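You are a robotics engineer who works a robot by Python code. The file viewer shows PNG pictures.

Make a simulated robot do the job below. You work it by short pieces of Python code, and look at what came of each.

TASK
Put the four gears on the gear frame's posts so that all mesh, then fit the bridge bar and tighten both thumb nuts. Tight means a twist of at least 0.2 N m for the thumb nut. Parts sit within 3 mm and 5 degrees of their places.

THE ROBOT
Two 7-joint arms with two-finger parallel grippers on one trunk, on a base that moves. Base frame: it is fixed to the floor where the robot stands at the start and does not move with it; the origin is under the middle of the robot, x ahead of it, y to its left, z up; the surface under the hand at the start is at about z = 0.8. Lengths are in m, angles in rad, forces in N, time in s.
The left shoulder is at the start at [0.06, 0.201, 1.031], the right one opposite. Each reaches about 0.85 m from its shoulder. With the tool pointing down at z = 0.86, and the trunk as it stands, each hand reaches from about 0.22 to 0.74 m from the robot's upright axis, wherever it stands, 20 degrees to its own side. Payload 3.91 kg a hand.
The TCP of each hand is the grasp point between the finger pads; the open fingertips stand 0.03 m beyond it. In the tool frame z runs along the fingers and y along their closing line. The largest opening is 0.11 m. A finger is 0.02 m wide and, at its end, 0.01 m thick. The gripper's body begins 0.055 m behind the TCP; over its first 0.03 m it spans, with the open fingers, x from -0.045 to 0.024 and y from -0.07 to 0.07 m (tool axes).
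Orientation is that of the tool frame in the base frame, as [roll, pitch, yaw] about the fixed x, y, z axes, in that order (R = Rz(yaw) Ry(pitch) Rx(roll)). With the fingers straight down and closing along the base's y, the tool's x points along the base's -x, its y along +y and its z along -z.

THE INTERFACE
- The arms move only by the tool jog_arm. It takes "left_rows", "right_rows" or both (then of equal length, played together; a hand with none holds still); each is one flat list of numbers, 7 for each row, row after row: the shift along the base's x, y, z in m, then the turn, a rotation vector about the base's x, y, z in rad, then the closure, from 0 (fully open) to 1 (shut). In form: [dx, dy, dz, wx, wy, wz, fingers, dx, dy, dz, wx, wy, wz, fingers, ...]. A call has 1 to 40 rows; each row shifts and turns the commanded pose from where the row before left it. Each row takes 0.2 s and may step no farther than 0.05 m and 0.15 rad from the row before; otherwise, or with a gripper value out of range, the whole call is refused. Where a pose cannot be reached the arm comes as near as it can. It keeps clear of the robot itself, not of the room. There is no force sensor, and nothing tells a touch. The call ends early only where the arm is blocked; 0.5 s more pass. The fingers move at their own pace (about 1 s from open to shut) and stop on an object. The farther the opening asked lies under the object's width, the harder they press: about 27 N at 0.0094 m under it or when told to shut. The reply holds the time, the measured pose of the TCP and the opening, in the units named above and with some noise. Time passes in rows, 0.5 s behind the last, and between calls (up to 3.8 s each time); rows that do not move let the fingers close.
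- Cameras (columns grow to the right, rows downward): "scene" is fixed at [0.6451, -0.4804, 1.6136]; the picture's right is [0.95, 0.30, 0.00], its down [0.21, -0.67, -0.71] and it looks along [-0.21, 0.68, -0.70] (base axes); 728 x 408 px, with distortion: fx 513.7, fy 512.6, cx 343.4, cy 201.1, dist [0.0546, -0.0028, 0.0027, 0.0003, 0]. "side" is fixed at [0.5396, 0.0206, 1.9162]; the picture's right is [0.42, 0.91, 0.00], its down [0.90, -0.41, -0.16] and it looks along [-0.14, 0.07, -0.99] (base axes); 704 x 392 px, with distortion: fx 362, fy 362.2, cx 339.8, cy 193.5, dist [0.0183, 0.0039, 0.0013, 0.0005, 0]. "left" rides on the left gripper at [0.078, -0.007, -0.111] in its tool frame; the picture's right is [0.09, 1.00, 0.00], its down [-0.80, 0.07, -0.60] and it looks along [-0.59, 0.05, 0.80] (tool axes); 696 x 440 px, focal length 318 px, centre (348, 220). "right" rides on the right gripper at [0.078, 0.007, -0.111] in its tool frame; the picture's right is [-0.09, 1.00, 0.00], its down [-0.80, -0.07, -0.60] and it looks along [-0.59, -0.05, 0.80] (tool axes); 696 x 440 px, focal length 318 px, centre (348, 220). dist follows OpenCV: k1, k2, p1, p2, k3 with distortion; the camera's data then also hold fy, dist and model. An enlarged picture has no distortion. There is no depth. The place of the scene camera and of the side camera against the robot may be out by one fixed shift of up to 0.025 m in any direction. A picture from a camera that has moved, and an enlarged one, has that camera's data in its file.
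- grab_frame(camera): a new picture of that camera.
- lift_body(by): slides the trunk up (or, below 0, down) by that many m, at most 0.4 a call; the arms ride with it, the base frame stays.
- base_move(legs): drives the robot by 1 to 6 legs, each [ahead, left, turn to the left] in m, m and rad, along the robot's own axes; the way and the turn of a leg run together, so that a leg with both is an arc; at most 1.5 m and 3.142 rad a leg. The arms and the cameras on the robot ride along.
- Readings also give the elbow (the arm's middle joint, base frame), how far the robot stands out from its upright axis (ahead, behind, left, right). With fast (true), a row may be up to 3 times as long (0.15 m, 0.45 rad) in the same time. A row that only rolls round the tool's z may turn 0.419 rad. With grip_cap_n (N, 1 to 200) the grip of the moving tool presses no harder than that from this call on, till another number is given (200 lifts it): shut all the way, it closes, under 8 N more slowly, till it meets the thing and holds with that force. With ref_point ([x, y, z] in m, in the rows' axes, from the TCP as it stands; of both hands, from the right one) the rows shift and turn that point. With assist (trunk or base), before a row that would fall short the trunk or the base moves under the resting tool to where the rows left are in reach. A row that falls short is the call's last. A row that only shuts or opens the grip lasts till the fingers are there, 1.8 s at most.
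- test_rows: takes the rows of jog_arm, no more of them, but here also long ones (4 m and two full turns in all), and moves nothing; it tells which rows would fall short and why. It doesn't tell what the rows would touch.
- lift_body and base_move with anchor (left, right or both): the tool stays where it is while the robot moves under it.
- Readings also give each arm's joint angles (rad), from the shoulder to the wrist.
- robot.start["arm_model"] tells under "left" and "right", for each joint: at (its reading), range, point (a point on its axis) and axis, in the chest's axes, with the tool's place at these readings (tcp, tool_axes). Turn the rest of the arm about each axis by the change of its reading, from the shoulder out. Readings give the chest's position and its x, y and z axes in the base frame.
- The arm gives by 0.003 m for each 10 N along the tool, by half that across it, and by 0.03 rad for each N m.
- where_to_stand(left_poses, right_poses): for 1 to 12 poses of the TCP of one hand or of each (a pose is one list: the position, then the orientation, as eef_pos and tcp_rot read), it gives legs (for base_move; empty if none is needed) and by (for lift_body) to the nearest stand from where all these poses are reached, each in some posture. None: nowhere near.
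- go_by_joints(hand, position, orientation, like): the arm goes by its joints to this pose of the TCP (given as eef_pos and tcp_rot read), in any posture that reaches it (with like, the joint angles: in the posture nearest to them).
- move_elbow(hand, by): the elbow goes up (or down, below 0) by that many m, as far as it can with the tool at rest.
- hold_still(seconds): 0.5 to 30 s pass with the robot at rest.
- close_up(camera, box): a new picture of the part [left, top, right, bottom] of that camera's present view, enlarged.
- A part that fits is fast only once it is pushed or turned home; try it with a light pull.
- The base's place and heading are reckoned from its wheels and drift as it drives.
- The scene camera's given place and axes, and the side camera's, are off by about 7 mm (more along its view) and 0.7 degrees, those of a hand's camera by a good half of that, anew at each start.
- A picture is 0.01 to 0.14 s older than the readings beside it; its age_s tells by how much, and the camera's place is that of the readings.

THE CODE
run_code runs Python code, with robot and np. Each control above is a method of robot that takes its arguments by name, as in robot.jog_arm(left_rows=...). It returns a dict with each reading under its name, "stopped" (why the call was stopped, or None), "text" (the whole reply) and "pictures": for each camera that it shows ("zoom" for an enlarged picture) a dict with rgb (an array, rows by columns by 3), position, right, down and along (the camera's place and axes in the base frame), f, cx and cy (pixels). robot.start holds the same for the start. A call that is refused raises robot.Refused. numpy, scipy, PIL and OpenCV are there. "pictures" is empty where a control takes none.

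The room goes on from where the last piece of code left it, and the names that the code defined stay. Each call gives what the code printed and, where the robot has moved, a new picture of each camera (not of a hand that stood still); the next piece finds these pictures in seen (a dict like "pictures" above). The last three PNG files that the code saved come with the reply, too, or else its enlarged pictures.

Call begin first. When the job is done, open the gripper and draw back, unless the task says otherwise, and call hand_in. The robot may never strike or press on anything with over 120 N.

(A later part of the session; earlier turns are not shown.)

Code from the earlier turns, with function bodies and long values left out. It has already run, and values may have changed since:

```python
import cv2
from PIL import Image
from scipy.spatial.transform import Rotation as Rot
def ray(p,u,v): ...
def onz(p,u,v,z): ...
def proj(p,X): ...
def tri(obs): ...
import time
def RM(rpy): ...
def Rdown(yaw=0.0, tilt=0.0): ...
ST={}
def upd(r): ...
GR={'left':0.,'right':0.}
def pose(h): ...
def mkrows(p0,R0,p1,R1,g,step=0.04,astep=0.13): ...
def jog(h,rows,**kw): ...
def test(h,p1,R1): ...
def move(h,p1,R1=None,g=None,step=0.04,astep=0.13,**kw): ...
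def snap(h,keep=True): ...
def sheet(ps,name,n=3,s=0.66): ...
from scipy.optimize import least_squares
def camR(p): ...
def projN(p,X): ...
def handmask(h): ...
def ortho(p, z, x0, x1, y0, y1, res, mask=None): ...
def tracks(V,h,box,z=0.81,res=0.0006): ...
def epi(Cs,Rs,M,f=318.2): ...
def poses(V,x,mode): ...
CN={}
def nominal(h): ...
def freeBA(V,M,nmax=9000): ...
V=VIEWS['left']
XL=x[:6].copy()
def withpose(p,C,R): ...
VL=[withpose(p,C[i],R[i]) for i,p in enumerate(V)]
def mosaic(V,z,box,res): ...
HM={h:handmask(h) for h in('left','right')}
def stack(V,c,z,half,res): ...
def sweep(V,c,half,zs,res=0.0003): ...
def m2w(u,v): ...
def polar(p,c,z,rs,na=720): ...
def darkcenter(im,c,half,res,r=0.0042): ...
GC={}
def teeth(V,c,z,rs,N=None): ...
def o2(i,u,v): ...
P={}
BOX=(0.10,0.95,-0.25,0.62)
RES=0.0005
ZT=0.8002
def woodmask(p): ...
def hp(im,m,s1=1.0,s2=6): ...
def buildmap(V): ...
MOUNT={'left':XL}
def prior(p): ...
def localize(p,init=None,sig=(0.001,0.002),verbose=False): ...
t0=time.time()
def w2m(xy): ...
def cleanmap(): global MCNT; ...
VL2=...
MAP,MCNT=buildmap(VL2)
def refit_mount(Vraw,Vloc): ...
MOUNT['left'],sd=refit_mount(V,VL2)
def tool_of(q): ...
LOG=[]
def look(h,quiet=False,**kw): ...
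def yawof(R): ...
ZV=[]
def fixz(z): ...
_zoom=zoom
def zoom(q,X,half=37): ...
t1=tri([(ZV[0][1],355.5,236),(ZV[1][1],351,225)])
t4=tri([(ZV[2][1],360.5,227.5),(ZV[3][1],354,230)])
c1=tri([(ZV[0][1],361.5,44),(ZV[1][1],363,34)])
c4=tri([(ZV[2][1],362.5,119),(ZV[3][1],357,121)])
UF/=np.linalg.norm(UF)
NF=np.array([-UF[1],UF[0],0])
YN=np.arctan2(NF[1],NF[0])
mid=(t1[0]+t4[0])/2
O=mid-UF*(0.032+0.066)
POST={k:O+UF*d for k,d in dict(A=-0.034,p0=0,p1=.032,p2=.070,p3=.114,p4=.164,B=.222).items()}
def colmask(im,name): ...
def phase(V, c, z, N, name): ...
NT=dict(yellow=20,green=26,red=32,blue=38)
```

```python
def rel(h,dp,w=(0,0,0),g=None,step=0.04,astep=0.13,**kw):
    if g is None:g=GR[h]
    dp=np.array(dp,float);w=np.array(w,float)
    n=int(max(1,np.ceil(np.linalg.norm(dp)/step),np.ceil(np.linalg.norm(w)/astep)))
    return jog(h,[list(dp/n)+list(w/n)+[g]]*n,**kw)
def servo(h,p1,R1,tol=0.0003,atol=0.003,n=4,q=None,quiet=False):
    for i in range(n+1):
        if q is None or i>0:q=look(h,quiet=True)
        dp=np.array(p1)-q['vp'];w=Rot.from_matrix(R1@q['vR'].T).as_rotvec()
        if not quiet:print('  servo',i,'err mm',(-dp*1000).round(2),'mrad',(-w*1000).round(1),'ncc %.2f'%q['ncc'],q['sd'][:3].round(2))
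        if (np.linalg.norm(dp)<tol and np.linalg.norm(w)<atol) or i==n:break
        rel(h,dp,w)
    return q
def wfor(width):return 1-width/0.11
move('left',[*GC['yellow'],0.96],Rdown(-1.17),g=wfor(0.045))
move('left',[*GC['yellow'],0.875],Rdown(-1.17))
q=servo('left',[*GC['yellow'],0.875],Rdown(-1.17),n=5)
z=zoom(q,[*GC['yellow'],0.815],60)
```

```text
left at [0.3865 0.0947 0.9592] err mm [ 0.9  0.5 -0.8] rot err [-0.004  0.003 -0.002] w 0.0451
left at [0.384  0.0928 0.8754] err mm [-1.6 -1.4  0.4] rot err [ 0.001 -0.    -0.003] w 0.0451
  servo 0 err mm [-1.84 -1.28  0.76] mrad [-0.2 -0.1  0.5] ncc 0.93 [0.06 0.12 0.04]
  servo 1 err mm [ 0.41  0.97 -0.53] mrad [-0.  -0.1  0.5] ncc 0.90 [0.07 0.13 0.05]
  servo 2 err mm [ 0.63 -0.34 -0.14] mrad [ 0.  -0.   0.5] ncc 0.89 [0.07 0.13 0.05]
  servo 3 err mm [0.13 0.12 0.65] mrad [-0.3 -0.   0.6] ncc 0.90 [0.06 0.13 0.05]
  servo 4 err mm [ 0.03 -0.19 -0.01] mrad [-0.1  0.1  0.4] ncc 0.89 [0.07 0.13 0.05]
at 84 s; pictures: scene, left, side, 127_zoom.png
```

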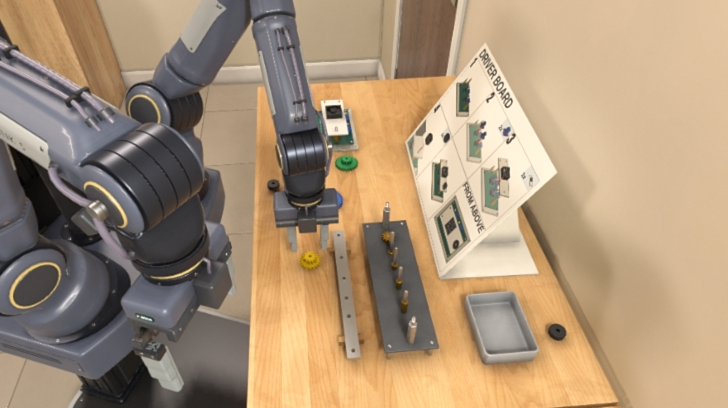

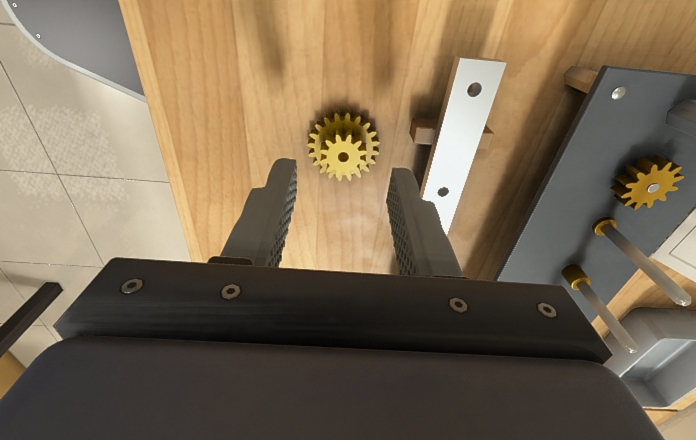

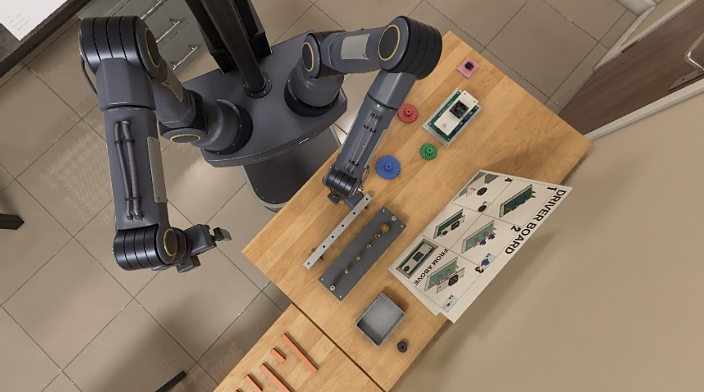

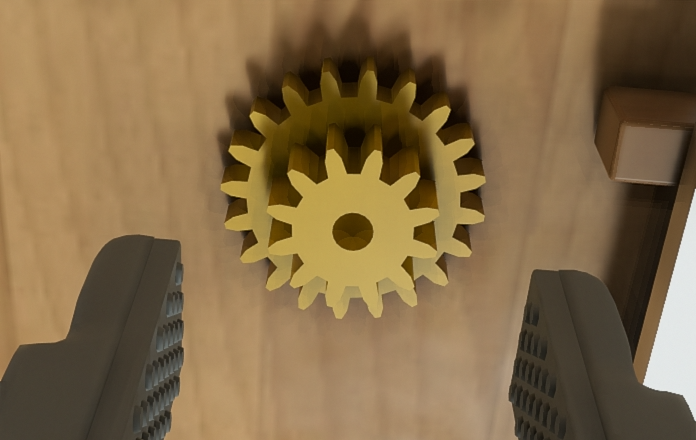

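```python
def contour(N,z,ph=0):
    rp=N*0.001;pts=[];nrm=[]
    prof=[(rp-.0025,.00135),(rp,.0013),(rp+.002,.00055)]
    for k in range(N):
        a=ph+k*2*np.pi/N;e=np.array([np.cos(a),np.sin(a)]);t=np.array([-e[1],e[0]])
        for s in(1,-1):
            for (r0,w0),(r1,w1) in zip(prof,prof[1:]):
                for f in(.3,.7):
                    pts.append(e*(r0+(r1-r0)*f)+s*t*(w0+(w1-w0)*f));n=s*t*(r1-r0)+e*(w0-w1);nrm.append(n/np.linalg.norm(n))
        pts.append(e*(rp+.002));nrm.append(e)
        a+=np.pi/N;e=np.array([np.cos(a),np.sin(a)]);pts.append(e*(rp-.0025));nrm.append(e)
    pts=np.array(pts);nrm=np.array(nrm)
    return np.c_[pts,np.full(len(pts),z)],np.c_[nrm,np.zeros(len(pts))]
def circle(r,z,n=36,c=(0,0)):
    a=np.arange(n)*2*np.pi/n;e=np.c_[np.cos(a),np.sin(a),0*a];return e*r+[c[0],c[1],z],e
def gearmodel(N):
    parts=[contour(12,0.018),circle(0.0031,0.018,48)]
    if N:parts.append(contour(N,0.008))
    return np.vstack([p[0] for p in parts]),np.vstack([p[1] for p in parts])
def edgefit(views,model,t,R,free=(0,1,2,3,4,5),ranges=(.0012,.0008,.0005,.0003,.0003),sig=(.002,.002,.001,.02,.02,.1)):
    t=np.array(t,float);R=np.array(R);t0,R0=t.copy(),R.copy();pts,nrm=model
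    ims=[cv2.GaussianBlur(np.sqrt(v['rgb'].astype(np.float32)),(0,0),0.8) for v in views]
    for rg in ranges:
        JJ=[];rr=[];WW=[]
        for v,im in zip(views,ims):
            X=pts@R.T+t;n=nrm@R.T;s=np.linspace(-rg,rg,25)
            uv=projN(v,X[:,None]+n[:,None]*s[None,:,None])[0].astype(np.float32)
            pr=cv2.remap(im,uv[...,0],uv[...,1],cv2.INTER_LINEAR,borderMode=cv2.BORDER_REPLICATE)
            ok=cv2.remap(v.get('mask',HM[v['hand']]),uv[...,0],uv[...,1],cv2.INTER_NEAREST).min(1)>0
            g=np.linalg.norm(np.gradient(pr,axis=1),axis=2)*np.exp(-.5*(s/rg)**2);k=g[:,1:-1].argmax(1)+1;ii=np.arange(len(k))
            a,b,c=g[ii,k-1],g[ii,k],g[ii,k+1];ok&=(b>=a)&(b>=c);d=s[k]+np.clip((a-c)/(2*(a-2*b+c)-1e-9),-.5,.5)*(s[1]-s[0])
            tg=np.cross(R[:,2],n);m=np.cross(tg,X-v['position']);m/=(m*n).sum(1)[:,None]
            J=np.c_[m,np.cross(X-t,m)];w=np.clip(b/np.percentile(b[ok],60),0,1)**2*ok
            JJ.append(J);rr.append(d);WW.append(w)
        J=np.vstack(JJ);d=np.concatenate(rr);w=np.concatenate(WW);fr=list(free);dx=np.zeros(6)
        e0=np.r_[t0-t,Rot.from_matrix(R0@R.T).as_rotvec()];Wp=np.diag(1/np.array(sig)[fr]**2)
        for it in range(6):
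            r=d-J@dx;sc=max(rg/(2+it),.0001);ww=w/(1+(r/sc)**2)**2/sc**2/3
            H=(J[:,fr]*ww[:,None]).T@J[:,fr]+Wp;dx[fr]=np.linalg.solve(H,(J[:,fr]*ww[:,None]).T@d+Wp@e0[fr])
        t=t+dx[:3];R=Rot.from_rotvec(dx[3:]).as_matrix()@R
    r=d-J@dx
    return t,R,float((w*(abs(r)<.00012)).sum()/w.sum())
def overlay(v,X,col=(255,0,255),im=None,rad=1):
    im=v['rgb'].copy() if im is None else im
    for u,vv in projN(v,X)[0]:
        if abs(u)<1e4 and abs(vv)<1e4:cv2.circle(im,(int(u*16),int(vv*16)),int(rad*16),col,-1,cv2.LINE_AA,4)
    return im
def Rz(a):return Rot.from_euler('z',a).as_matrix()
def fitgear(views,N,t,R=None,free=(0,1,2,5),save='fit.png',**kw):
    m=gearmodel(N)
    if R is None:
        per=2*np.pi/np.gcd(12,N or 12);c=[]
        for a in np.arange(0,per,0.04):
            tt,RR,s=edgefit(views,m,t,Rz(a),(0,1,5),ranges=(.0008,.0005,.0003));c.append((s,tt,RR))
        c.sort(key=lambda a:-a[0]);t,R=c[0][1:]
    t,R,s=edgefit(views,m,t,R,free,**kw)
    print('  gear',N,t.round(5),'ang %.4f'%np.arctan2(R[1,0],R[0,0]),'axis',R[:2,2].round(4),'score %.2f'%s)
    if save:Image.fromarray(np.hstack([overlay(v,m[0]@R.T+t) for v in views])).save(save)
    return t,R
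tY,RY=fitgear([z],20,[*GC['yellow'],0.8002])
fitgear([z],20,tY,RY,free=range(6),save=None)
im=ortho(z,.8182,tY[0]-.016,tY[0]+.016,tY[1]-.016,tY[1]+.016,0.00004)[0];Image.fromarray(im).save('o.png')
```

```text
gear 20 [0.38558 0.09429 0.80032] ang 1.2528 axis [0. 0.] score 0.87
  gear 20 [0.38582 0.09383 0.80015] ang 1.2564 axis [-0.01    0.0199] score 0.79
at 84 s; pictures: fit.png, o.png
```

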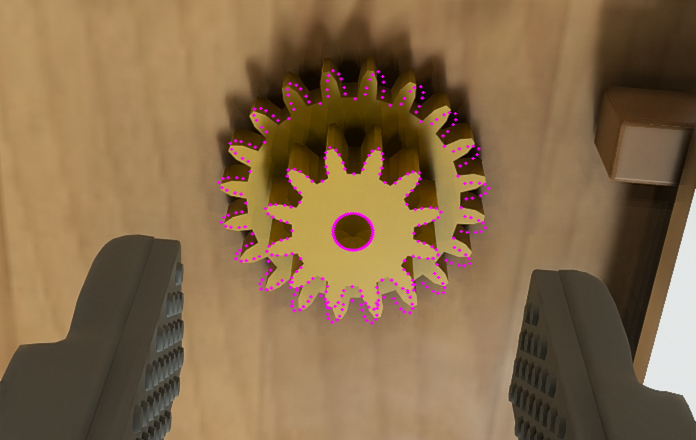

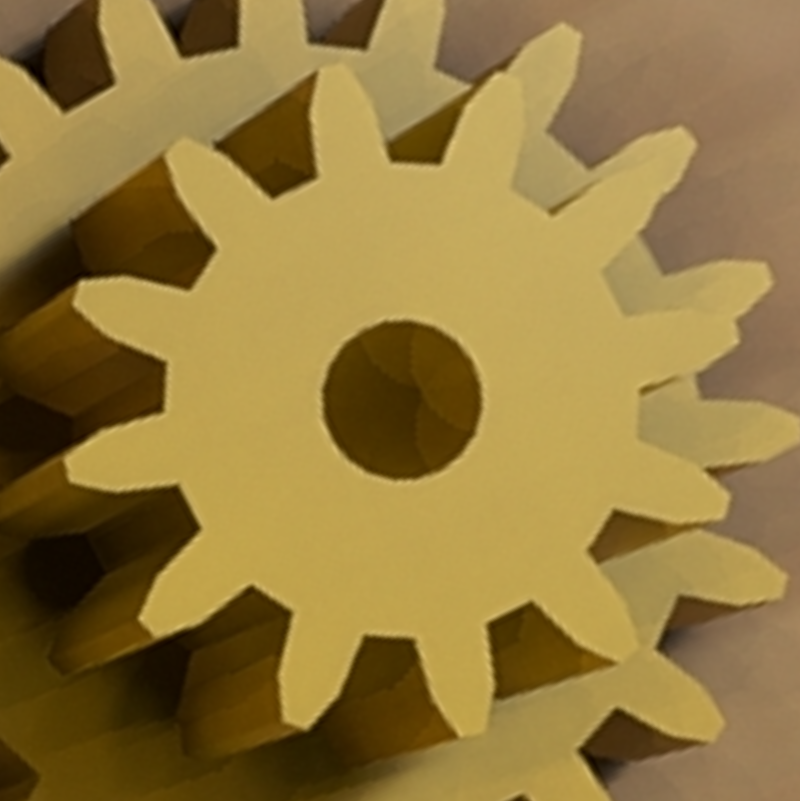

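```python
def contour(N,z,ph=0):
    rp=N*0.001;pts=[];nrm=[]
    prof=[(rp-.0024,.00145),(rp,.00125),(rp+.0017,.00055)]
    for k in range(N):
        a=ph+k*2*np.pi/N;e=np.array([np.cos(a),np.sin(a)]);t=np.array([-e[1],e[0]])
        for s in(1,-1):
            for (r0,w0),(r1,w1) in zip(prof,prof[1:]):
                for f in(.3,.7):
                    pts.append(e*(r0+(r1-r0)*f)+s*t*(w0+(w1-w0)*f));n=s*t*(r1-r0)+e*(w0-w1);nrm.append(n/np.linalg.norm(n))
        pts.append(e*(rp+.0017));nrm.append(e)
        a+=np.pi/N;e=np.array([np.cos(a),np.sin(a)]);pts.append(e*(rp-.0025));nrm.append(e)
    pts=np.array(pts);nrm=np.array(nrm)
    return np.c_[pts,np.full(len(pts),z)],np.c_[nrm,np.zeros(len(pts))]
def cat(parts):return np.vstack([p[0] for p in parts]),np.vstack([p[1] for p in parts])
WPH={}
def gearmodel(name):
    parts=[contour(12,0.018),circle(0.0032,0.018,48)]
    if name:parts.append(contour(NT[name],0.008,WPH[name]))
    return cat(parts)
def angof(R):return np.arctan2(R[1,0],R[0,0])
def scanfit(views,m,t,per,free=(0,1,5),ranges=(.0008,.0005,.0003),da=0.03):
    c=[]
    for a in np.arange(0,per,da):
        tt,RR,s=edgefit(views,m,t,Rz(a),free,ranges=ranges);c.append((s,tt,RR))
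    c.sort(key=lambda a:-a[0]);return c[0]
def firstfit(views,name,t):
    s,t,R=scanfit(views,gearmodel(None),t,np.pi/6,ranges=(.0015,.001,.0005,.0003))
    s2,t2,R2=scanfit(views,contour(NT[name],.008),t,2*np.pi/NT[name],free=(5,),da=0.015)
    WPH[name]=angof(R2)-angof(R);print(name,'pinion',round(s,2),angof(R).round(4),'wheel',round(s2,2),angof(R2).round(4))
    return fitgear(views,name,t,R)
def fitgear(views,name,t,R,free=(0,1,2,5),save='fit.png',**kw):
    m=gearmodel(name)
    t,R,s=edgefit(views,m,t,R,free,**kw)
    print('  gear',name,t.round(5),'ang %.4f'%angof(R),'axis',R[:2,2].round(4),'score %.2f'%s)
    if save:Image.fromarray(np.hstack([overlay(v,m[0]@R.T+t) for v in views])).save(save)
    return t,R
tY,RY=firstfit([z],'yellow',[*GC['yellow'],0.8002])
fitgear([z],'yellow',tY,RY,free=range(6),save=None)
zd=zoom(q,[*POST['p0'][:2],0.847],37)
s,tD,RD=scanfit([zd],contour(12,0),[*POST['p0'][:2],0.847],np.pi/6);print(s,tD,angof(RD))
s,tD,RD=scanfit([zd,ZV[1][1]],contour(12,0),[*POST['p0'][:2],0.847],np.pi/6,free=(0,1,2,5));print(s,tD,angof(RD))
Image.fromarray(overlay(zd,contour(12,0)[0]@RD.T+tD)).save('d.png')
AU=np.arctan2(UF[1],UF[0])
def wrap(a,per):return (a+per/2)%per-per/2
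def wheel_target(pin_ang,N):
    # a wheel tooth direction that meshes with the 12-tooth pinion before it
    d=wrap(pin_ang+np.pi/12-AU,np.pi/6)   # offset of the pinion's nearest gap from the centre line
    return AU+np.pi-d*12/N
gy=AU+wrap(angof(RY)+np.pi/12-AU,np.pi/6);print('grasp yaw',gy)
print('turn needed',wrap(wheel_target(angof(RD),20)-(angof(RY)+WPH['yellow']),2*np.pi/20))
```

```text
yellow pinion 1.0 0.205 wheel 0.62 0.033
  gear yellow [0.38551 0.09437 0.80049] ang 0.2049 axis [0. 0.] score 0.88
  gear yellow [0.38519 0.0948  0.80035] ang 0.2166 axis [ 0.0205 -0.0184] score 0.81
1.0 [0.5245963  0.16507135 0.847     ] 0.40334387309919145
0.933792356511691 [0.524341   0.16500454 0.84720348] 0.39932049050556123
grasp yaw -1.1041448668718254
turn needed -0.10018866097870527
at 84 s; pictures: fit.png, d.png
```

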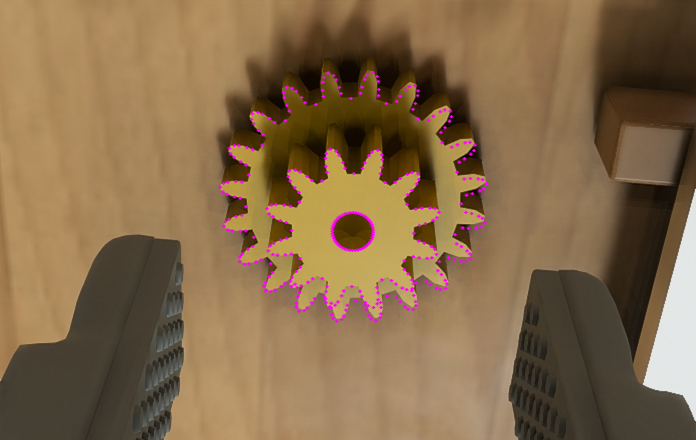

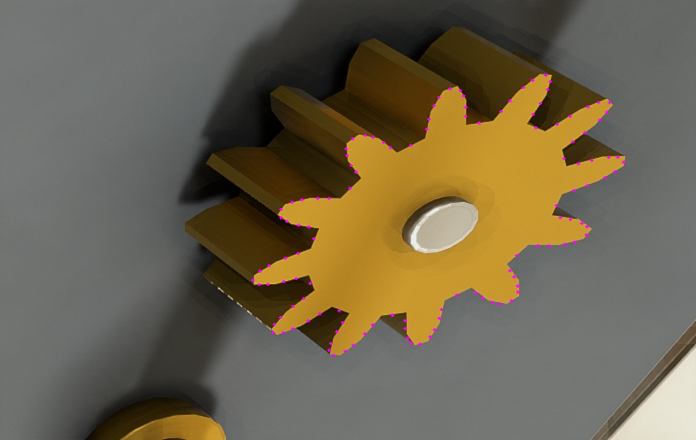

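```python
for hz in(.005,.0055,.006,.0065,.007,.0075,.008):
    s2,t2,R2=scanfit([z],contour(20,hz),tY,2*np.pi/20,free=(5,),da=0.015);print(hz,round(s2,3),angof(R2))
```

```text
0.005 0.629 0.25525633511098184
0.0055 0.656 0.16243837453003904
0.006 0.704 0.03035507345979376
0.0065 0.674 0.039760753292941604
0.007 0.992 0.048788259456236265
0.0075 0.739 0.04501174682262597
0.008 0.692 0.06710378876955135
at 84 s; pictures: none, as the robot has not moved
```

```python
def gearmodel(name):
    parts=[contour(12,0.018),circle(0.0032,0.018,48)]
    if name:parts.append(contour(NT[name],0.007,WPH[name]))
    return cat(parts)
def firstfit(views,name,t):
    s,t,R=scanfit(views,gearmodel(None),t,np.pi/6,ranges=(.0015,.001,.0005,.0003))
    s2,t2,R2=scanfit(views,contour(NT[name],.007),t,2*np.pi/NT[name],free=(5,),da=0.015)
    WPH[name]=angof(R2)-angof(R);print(name,'pinion',round(s,2),angof(R).round(4),'wheel',round(s2,2),angof(R2).round(4))
    return fitgear(views,name,t,R)
tY,RY=firstfit([z],'yellow',[*GC['yellow'],0.8002])
fitgear([z],'yellow',tY,RY,free=range(6),save=None)
HM['left']=handmask('left');cv2.fillPoly(HM['left'],[np.array([(190,265),(235,190),(270,152),(420,160),(450,205),(480,280)])],0)
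FULLMASK=handmask('left')
q=servo('left',[*tY[:2],0.855],Rdown(gy),tol=0.0006,q=q,n=2)
q=servo('left',[*tY[:2],0.839],Rdown(gy),tol=0.0005,q=q,n=3)
z=zoom(q,[*tY[:2],0.815],60)
t_,R_=fitgear([z],'yellow',tY,RY)
```

```text
yellow pinion 1.0 0.205 wheel 0.99 0.0489
  gear yellow [0.38555 0.09432 0.8004 ] ang 0.2052 axis [0. 0.] score 0.99
  gear yellow [0.3855  0.09434 0.80044] ang 0.2044 axis [ 0.0021 -0.0001] score 1.00
  servo 0 err mm [ 0.09 -0.32 19.99] mrad [ -0.1   0.1 -65.4] ncc 0.89 [0.07 0.13 0.05]
  servo 1 err mm [ 0.27 -0.58  0.14] mrad [ 0.8  1.4 -4.6] ncc 0.92 [0.14 0.18 0.06]
  servo 2 err mm [ 0.04 -1.06 -0.01] mrad [-0.3  2.   4. ] ncc 0.92 [0.16 0.2  0.07]
  servo 0 err mm [ 0.04 -1.06 15.99] mrad [-0.3  2.   4. ] ncc 0.92 [0.16 0.2  0.07]
  servo 1 err mm [-0.83  0.85  0.01] mrad [-0.7  1.5  4.1] ncc 0.92 [0.17 0.21 0.07]
  servo 2 err mm [ 0.14 -0.21  0.42] mrad [ 2.2 -5.4 -4.9] ncc 0.91 [0.16 0.2  0.07]
  servo 3 err mm [ 0.29 -0.53 -0.23] mrad [0.4 4.5 4. ] ncc 0.91 [0.11 0.16 0.06]
  gear yellow [0.38557 0.09423 0.80023] ang 0.2044 axis [0. 0.] score 0.99
at 90 s; pictures: scene, left, side, fit.png
```

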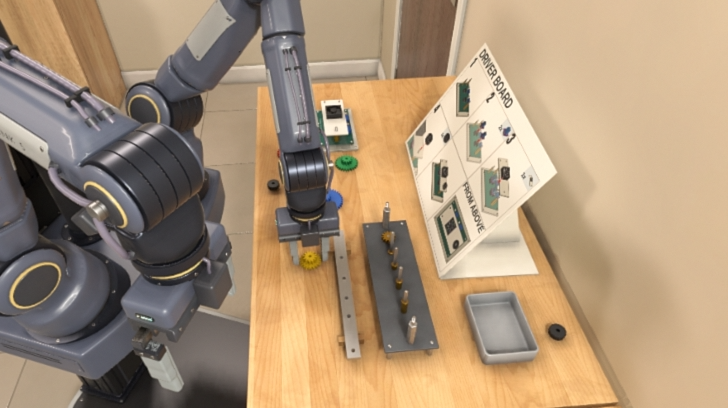

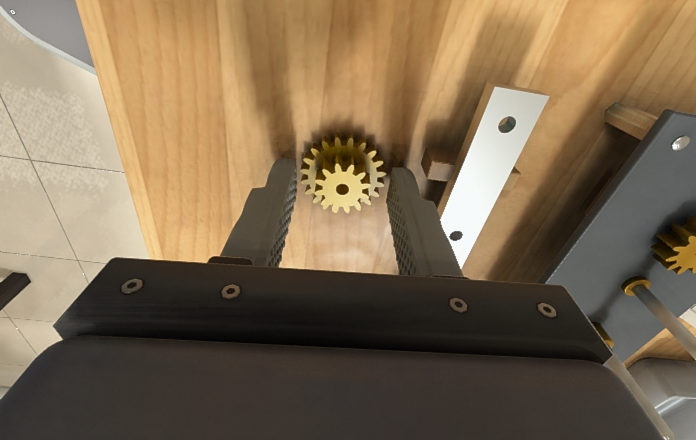

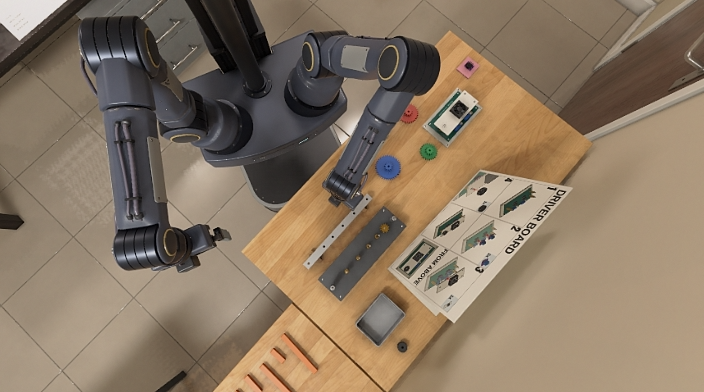

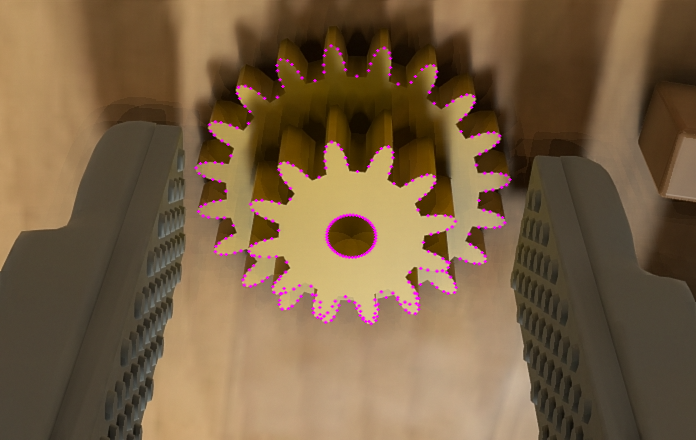

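```python
def intool(v,q,u,vv,y):
    o,d=ray(v,u,vv);o=q['vR'].T@(o-q['vp']);d=q['vR'].T@d
    return (o+d*(y-o[1])/d[1]).round(4)
print(intool(z,q,182,128,-.02255),intool(z,q,533,158,.02255),intool(z,q,185,200,-.02255),intool(z,q,511,290,.02255))
def grip(h,g,cap=None,n=1):
    kw={} if cap is None else dict(grip_cap_n=cap)
    r=jog(h,[[0,0,0,0,0,0,g]]*n,**kw);print(h,'width',ST[h+'_gripper_width']);return r
grip('left',wfor(0.033));
q=look('left');z=zoom(q,[*tY[:2],0.815],60)
t_,R_=fitgear([z],'yellow',tY,RY)
```

```text
[ 0.0112 -0.0226  0.0261] [0.012  0.0226 0.0241] [-0.0006 -0.0226  0.0285] [-0.0071  0.0226  0.0221]
left width 0.0331
  look left [0.3862 0.0945 0.8386] yaw -1.0996 z-axis [-0.0048 -0.0003] ncc 0.92 12151 sd [0.11 0.16 0.06] dprior [ 0.3 -0.1  0.3  0.6  0.4 -1. ]
  gear yellow [0.38555 0.09429 0.80033] ang 0.2053 axis [0. 0.] score 0.98
at 91 s; pictures: scene, left, side, fit.png
```

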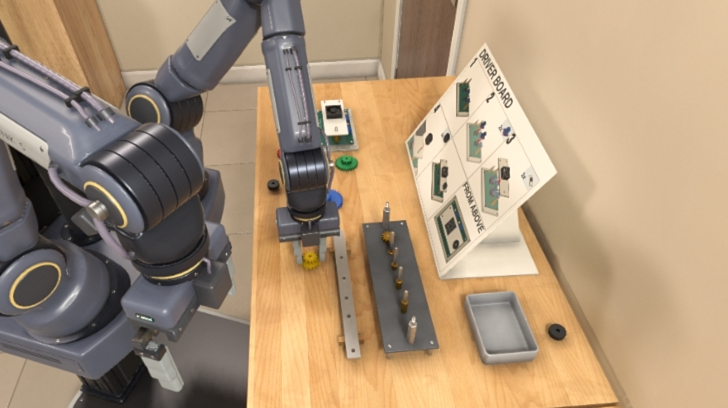

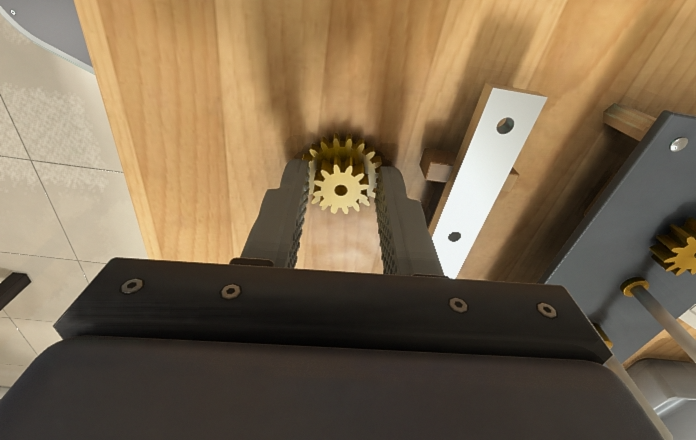

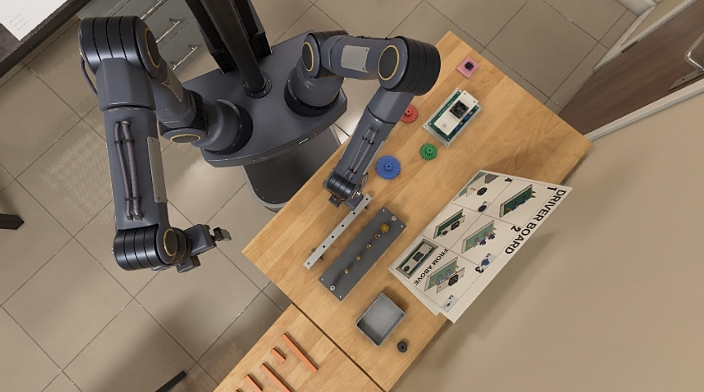

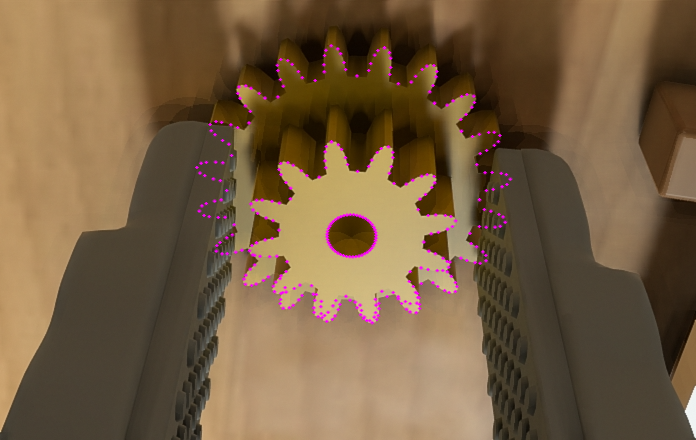

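```python
grip('left',1.0,cap=20)
q=look('left');z=zoom(q,[*tY[:2],0.815],60)
t_,R_=fitgear([z],'yellow',tY,RY,free=range(6))
def inhand(q,t,R):return q['vR'].T@(t-q['vp']),q['vR'].T@R
def toworld(q,ih):return q['vp']+q['vR']@ih[0],q['vR']@ih[1]
IH=inhand(q,t_,R_);print(IH[0].round(5),IH[1][:,2].round(4))
rel('left',[0,0,0.03],step=0.01)
def checkhand(name,h='left',half=60,**kw):
    global IH
    q=look(h);t,R=toworld(q,IH);z=zoom(q,t+[0,0,.012],half)
    t,R=fitgear([z],name,t,R,free=range(6),**kw);IH=inhand(q,t,R);print('  in hand',IH[0].round(5),IH[1][:,2].round(4),'w',ST[h+'_gripper_width'])
    return q,t,R
q,t_,R_=checkhand('yellow')
```

```text
left width 0.0259
  look left [0.3856 0.0944 0.839 ] yaw -1.0996 z-axis [-0.0025  0.0019] ncc 0.93 12221 sd [0.15 0.18 0.06] dprior [-0.5 -0.4  0.2  0.   0.4  0. ]
  gear yellow [0.38579 0.09458 0.80015] ang 0.2040 axis [ 0.0036 -0.0008] score 0.95
[-0.00005  0.00034  0.03885] [ 0.0004  0.0015 -1.    ]
  look left [0.3856 0.0938 0.8684] yaw -1.1000 z-axis [-0.0033  0.0006] ncc 0.93 14225 sd [0.11 0.17 0.05] dprior [ 0.1 -0.5  0.2  0.2  0.5  0.1]
  gear yellow [0.38585 0.0939  0.82936] ang 0.2043 axis [ 0.0038 -0.0004] score 0.96
  in hand [-0.00014  0.00035  0.03903] [-0.      0.0005 -1.    ] w 0.0259
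at 95 s; pictures: scene, left, side, fit.png
```

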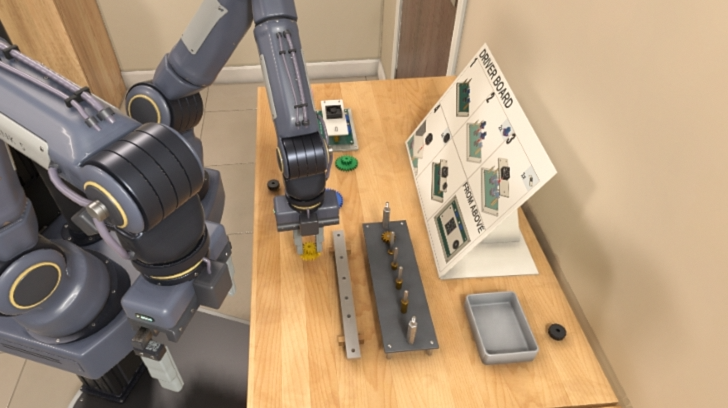

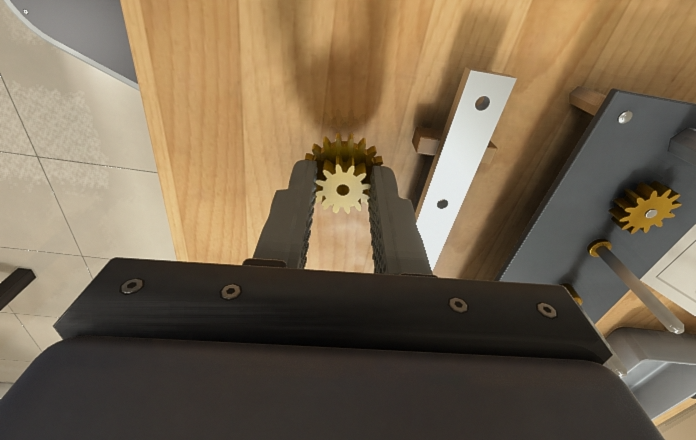

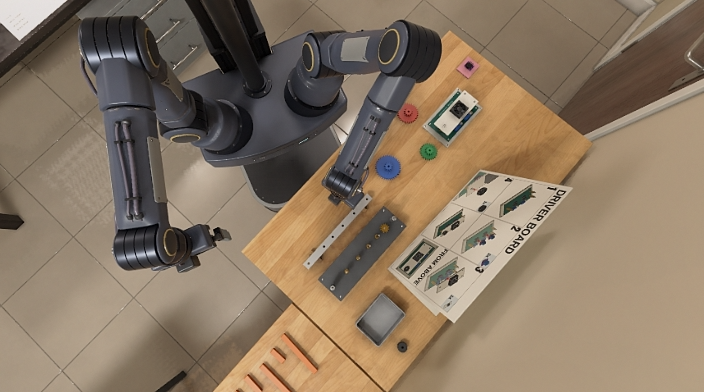

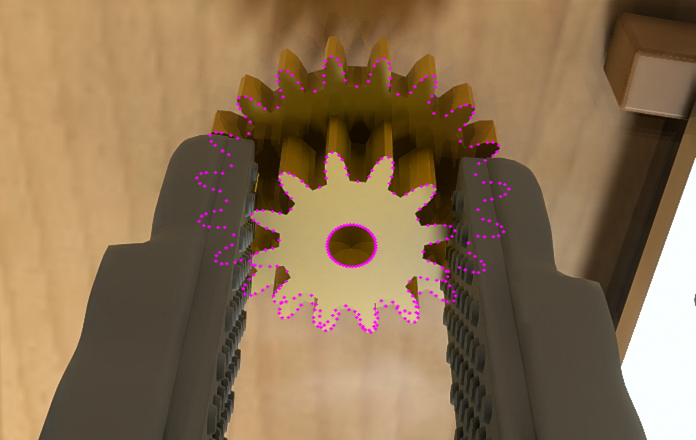

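```python
def toolfor(t,R):
    Rt=R@IH[1].T;return np.array(t)-Rt@IH[0],Rt
def meshang(name,pin_ang,yaw_pref):
    a0=angof(Rdown(yaw_pref)@IH[1])
    return a0+wrap(wheel_target(pin_ang,NT[name])-(a0+WPH[name]),2*np.pi/NT[name])
aY=meshang('yellow',angof(RD),AU);print(aY)
p,R=toolfor([*POST['p1'][:2],0.93],Rz(aY));print(p,yawof(R))
rel('left',[0,0,p[2]-q['vp'][2]])
move('left',p,R)
q=servo('left',*toolfor([*POST['p1'][:2],0.915],Rz(aY)),tol=0.0008,atol=0.008,n=2)
q=servo('left',*toolfor([*POST['p1'][:2],0.899],Rz(aY)),tol=0.0005,atol=0.008,n=4,q=q)
q,t_,R_=checkhand('yellow');print((t_-POST['p1'])*1000)
robot.close_up(camera='scene',box=[350,200,440,290]);
```

```text
0.08874757538903824
[0.53663231 0.13539919 0.96903068] -1.2155687853157908
left at [0.5371 0.1373 0.9678] err mm [ 0.5  1.9 -1.2] rot err [0.006 0.002 0.001] w 0.0259
  servo 0 err mm [-0.18  0.47 15.03] mrad [ 4.3 -0.1  0.9] ncc 0.99 [0.08 0.07 0.04]
  servo 1 err mm [-0.57  0.01  0.78] mrad [-4.4 -1.7  1. ] ncc 0.99 [0.08 0.07 0.03]
  servo 2 err mm [ 0.08 -0.25 -0.28] mrad [ 0.4  1.5 -4.6] ncc 0.99 [0.08 0.07 0.03]
  servo 0 err mm [ 0.08 -0.25 15.72] mrad [ 0.4  1.5 -4.6] ncc 0.99 [0.08 0.07 0.03]
  servo 1 err mm [-0.69 -0.58 -0.87] mrad [ 0.3  1.4 -4.6] ncc 0.99 [0.08 0.06 0.03]
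  servo 2 err mm [0.75 0.4  0.22] mrad [0.2 2.4 4.2] ncc 0.99 [0.08 0.06 0.03]
  servo 3 err mm [-0.47 -0.15  0.46] mrad [ 2.7 -5.1  4.2] ncc 0.99 [0.08 0.06 0.03]
  servo 4 err mm [-0.38 -0.39 -0.43] mrad [ 2.6 -3.8 -4.7] ncc 0.99 [0.08 0.06 0.03]
  look left [0.5362 0.135  0.9377] yaw -1.2202 z-axis [0.0045 0.0028] ncc 0.99 19474 sd [0.08 0.06 0.03] dprior [0.2 0.2 0.1 0.3 0.4 0.9]
  gear yellow [0.53678 0.13511 0.89866] ang 0.0839 axis [-0.0043 -0.0017] score 0.96
  in hand [-0.00015  0.00035  0.039  ] [ 0.0009  0.0005 -1.    ] w 0.0259
[ -0.25085005  -0.28561371 898.6645193 ]
at 104 s; pictures: scene, left, side, fit.png
```

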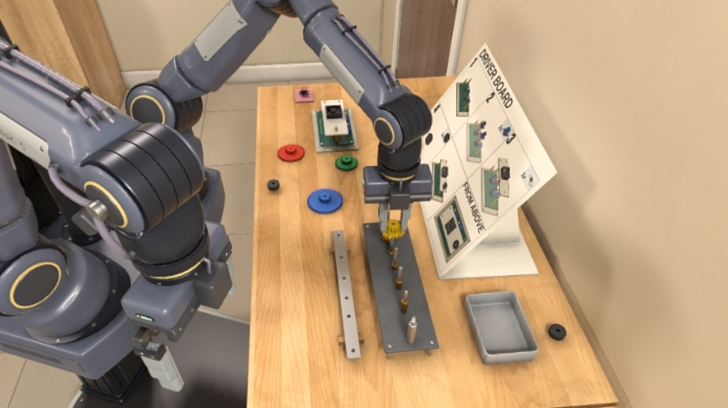

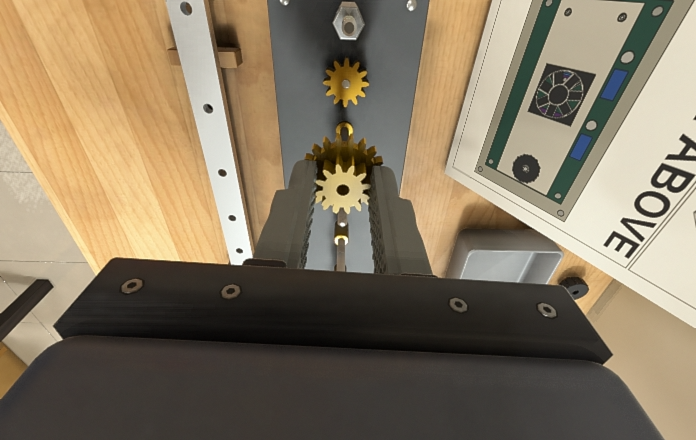

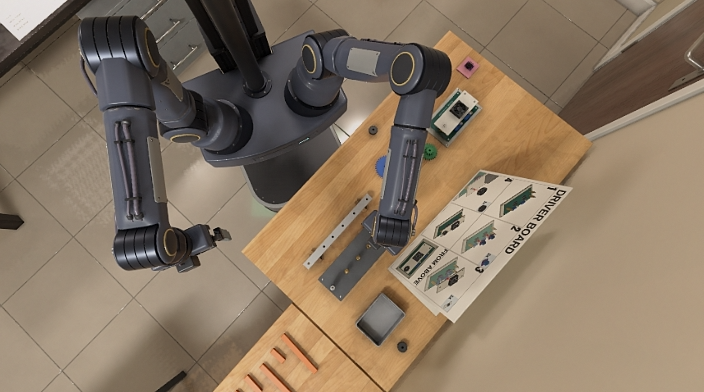

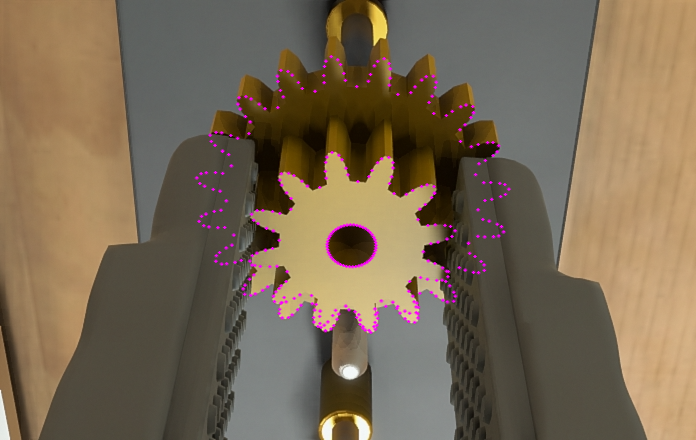

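```python
def lower(name,post,a,z1,gain=0.5,step=0.002):
    global q,t_,R_
    d=np.array([*post[:2],z1])-t_;d[:2]*=gain
    w=Rot.from_matrix(Rz(a)@R_.T).as_rotvec();w=np.where(abs(w)>0.008,w*0.7,0)
    rel('left',d,w,step=step)
    q,t_,R_=checkhand(name);print('  -> off mm',((t_-[*post[:2],z1])*1000).round(2),'ang err %.4f'%(angof(R_)-a))
    return t_[2]-z1
for z1 in(0.891,0.884,0.872):
    if lower('yellow',POST['p1'],aY,z1)>0.0017:break
```

```text
look left [0.5369 0.1353 0.9306] yaw -1.2202 z-axis [0.0037 0.0027] ncc 0.99 18980 sd [0.08 0.06 0.03] dprior [ 0.   0.4  0.3 -0.6  1.5  0.6]
  gear yellow [0.53736 0.13542 0.89169] ang 0.0842 axis [-0.0031 -0.0016] score 0.97
  in hand [-0.00013  0.00033  0.03896] [ 0.0009  0.001  -1.    ] w 0.0259
  -> off mm [0.33 0.03 0.69] ang err -0.0045
  look left [0.5366 0.135  0.9221] yaw -1.2201 z-axis [0.0042 0.0035] ncc 0.99 18287 sd [0.08 0.06 0.03] dprior [-0.3  0.2 -0.7 -0.3  1.1 -0.1]
  gear yellow [0.53715 0.13519 0.88318] ang 0.0838 axis [-0.0033 -0.0022] score 0.96
  in hand [-0.00011  0.00033  0.03892] [ 0.0009  0.0012 -1.    ] w 0.0259
  -> off mm [ 0.12 -0.21 -0.82] ang err -0.0050
  look left [0.5366 0.135  0.9115] yaw -1.2201 z-axis [0.0042 0.0033] ncc 0.99 17264 sd [0.08 0.06 0.03] dprior [-0.2  0.1  0.4  0.4  0.6  0.7]
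  gear yellow [0.53707 0.13522 0.87265] ang 0.0841 axis [-0.0033 -0.0015] score 0.91
  in hand [-0.00005  0.00033  0.03883] [ 0.0014  0.0015 -1.    ] w 0.0259
  -> off mm [ 0.05 -0.18  0.65] ang err -0.0047
at 110 s; pictures: scene, left, side, fit.png
```

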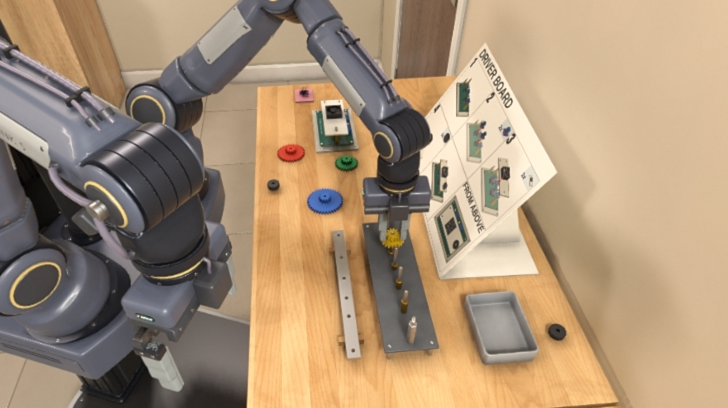

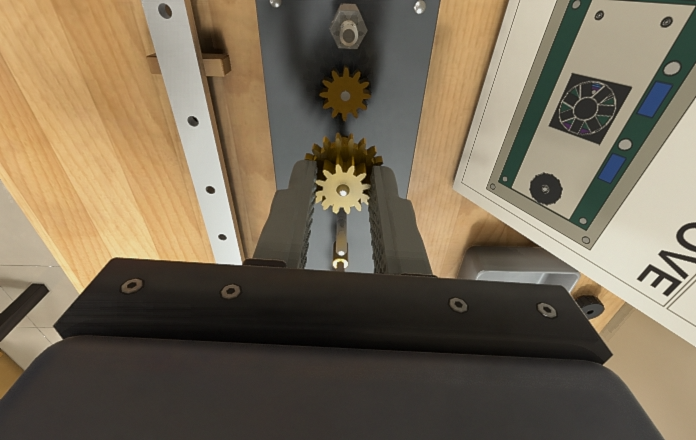

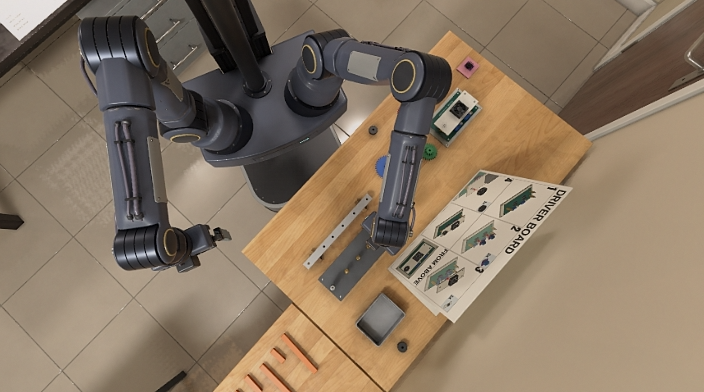

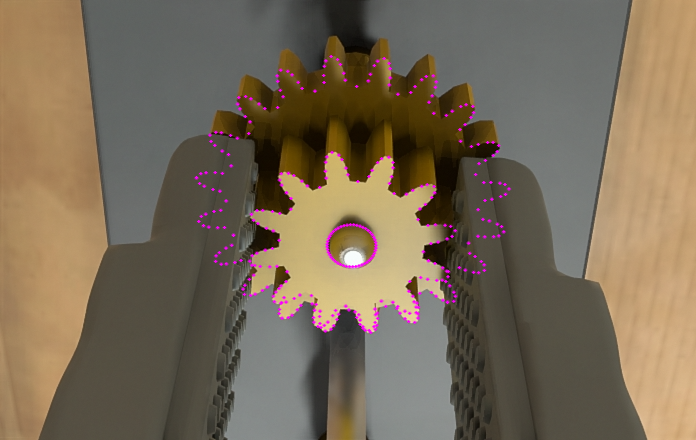

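```python
for z1 in(0.850,0.844,0.8385):
    if lower('yellow',POST['p1'],aY,z1,step=0.003)>0.0017:break
```

```text
look left [0.5365 0.135  0.8884] yaw -1.2202 z-axis [0.0047 0.0032] ncc 0.99 14482 sd [0.08 0.06 0.03] dprior [-0.3  0.4  0.   0.1  0.7  1.2]
  gear yellow [0.53698 0.13524 0.8496 ] ang 0.0837 axis [-0.0033 -0.0014] score 0.87
  in hand [-0.00002  0.00032  0.03878] [ 0.0012  0.002  -1.    ] w 0.0259
  -> off mm [-0.04 -0.15 -0.4 ] ang err -0.0051
  look left [0.5365 0.135  0.8828] yaw -1.2202 z-axis [0.0047 0.0033] ncc 0.99 13707 sd [0.08 0.06 0.03] dprior [ 0.3 -0.1 -0.3  0.3  1.3  1.4]
  gear yellow [0.537   0.13521 0.84395] ang 0.0837 axis [-0.0032 -0.0024] score 0.89
  in hand [-0.00003  0.00033  0.03882] [ 0.0004  0.0018 -1.    ] w 0.0259
  -> off mm [-0.03 -0.18 -0.05] ang err -0.0051
  look left [0.5365 0.135  0.8782] yaw -1.2202 z-axis [0.0046 0.0033] ncc 0.99 13056 sd [0.08 0.06 0.03] dprior [-0.6 -0.2  0.6 -0.3  1.2 -0.1]
  gear yellow [0.53697 0.13525 0.8395 ] ang 0.0836 axis [-0.0029 -0.0026] score 0.88
  in hand [0.00002 0.00033 0.03873] [ 0.0001  0.0019 -1.    ] w 0.0259
  -> off mm [-0.05 -0.14  1.  ] ang err -0.0052
at 114 s; pictures: scene, left, side, fit.png
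```

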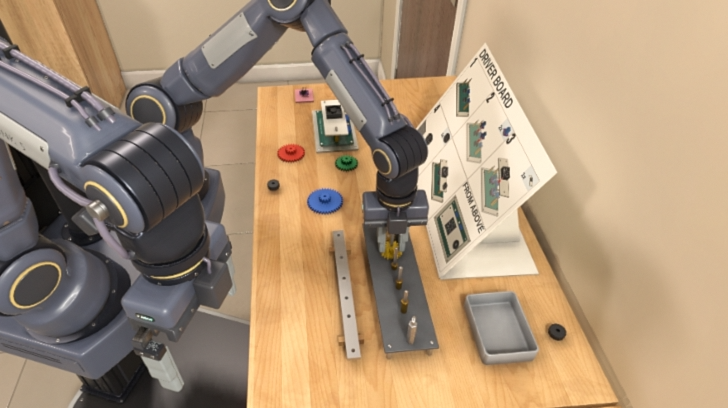

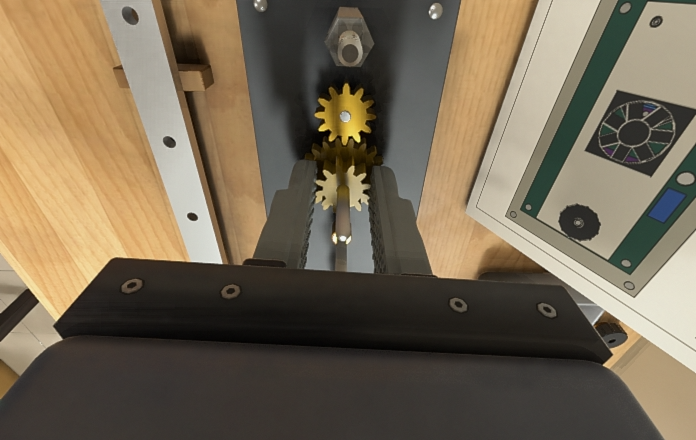

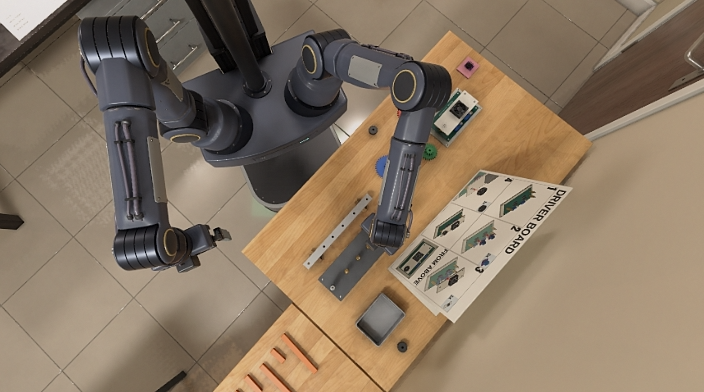

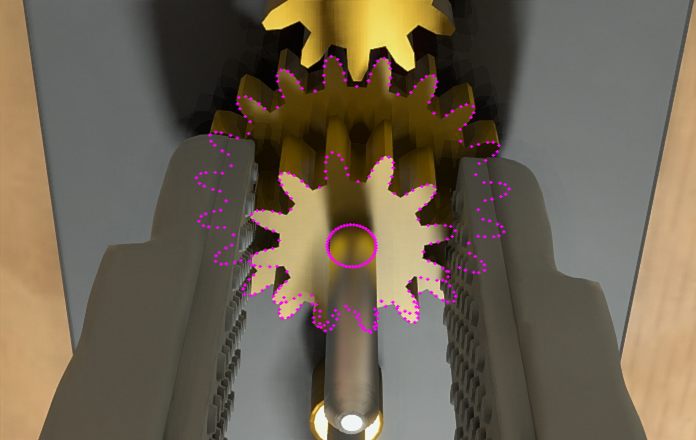

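```python
grip('left',wfor(0.036))
rel('left',[0,0,0.02],step=0.005)
q=look('left');z=zoom(q,t_+[0,0,.012],60)
SEAT={}
SEAT['yellow']=fitgear([z],'yellow',t_,R_,free=range(6),save='seat.png')
rel('left',[0,0,0.07])
def approach(name,yaw,zz=0.875):
    global q
    move('left',[*GC[name],0.97],Rdown(yaw),g=wfor(0.04))
    move('left',[*GC[name],zz],Rdown(yaw))
    q=look('left');z=zoom(q,[*GC[name],0.812],75)
    return firstfit([z],name,[*GC[name],0.8002])
tG,RG=approach('green',AU)
```

```text
left width 0.0355
  look left [0.5362 0.135  0.8984] yaw -1.2201 z-axis [-0.0046  0.0005] ncc 0.99 15965 sd [0.08 0.06 0.03] dprior [ 0.2 -0.1 -0.4 -0.3 -0.1 -0.2]
  gear yellow [0.5368  0.13541 0.83943] ang 0.0840 axis [ 0.0026 -0.0011] score 0.98
left at [0.369  0.4009 0.9675] err mm [ 2.2  1.3 -2.5] rot err [-0.01  -0.01  -0.006] w 0.04
left at [0.3643 0.4001 0.8761] err mm [-2.5  0.5  1.1] rot err [ 0.003 -0.     0.005] w 0.04
  look left [0.3635 0.3988 0.8754] yaw -1.1650 z-axis [0.0002 0.0062] ncc 0.98 22178 sd [0.04 0.05 0.02] dprior [ 0.  -0.4 -0.7  0.4  1.7 -0. ]
green pinion 0.99 0.2392 wheel 1.0 0.1594
  gear green [0.36684 0.39973 0.80014] ang 0.2390 axis [0. 0.] score 0.99
at 121 s; pictures: scene, left, side, seat.png, fit.png
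```

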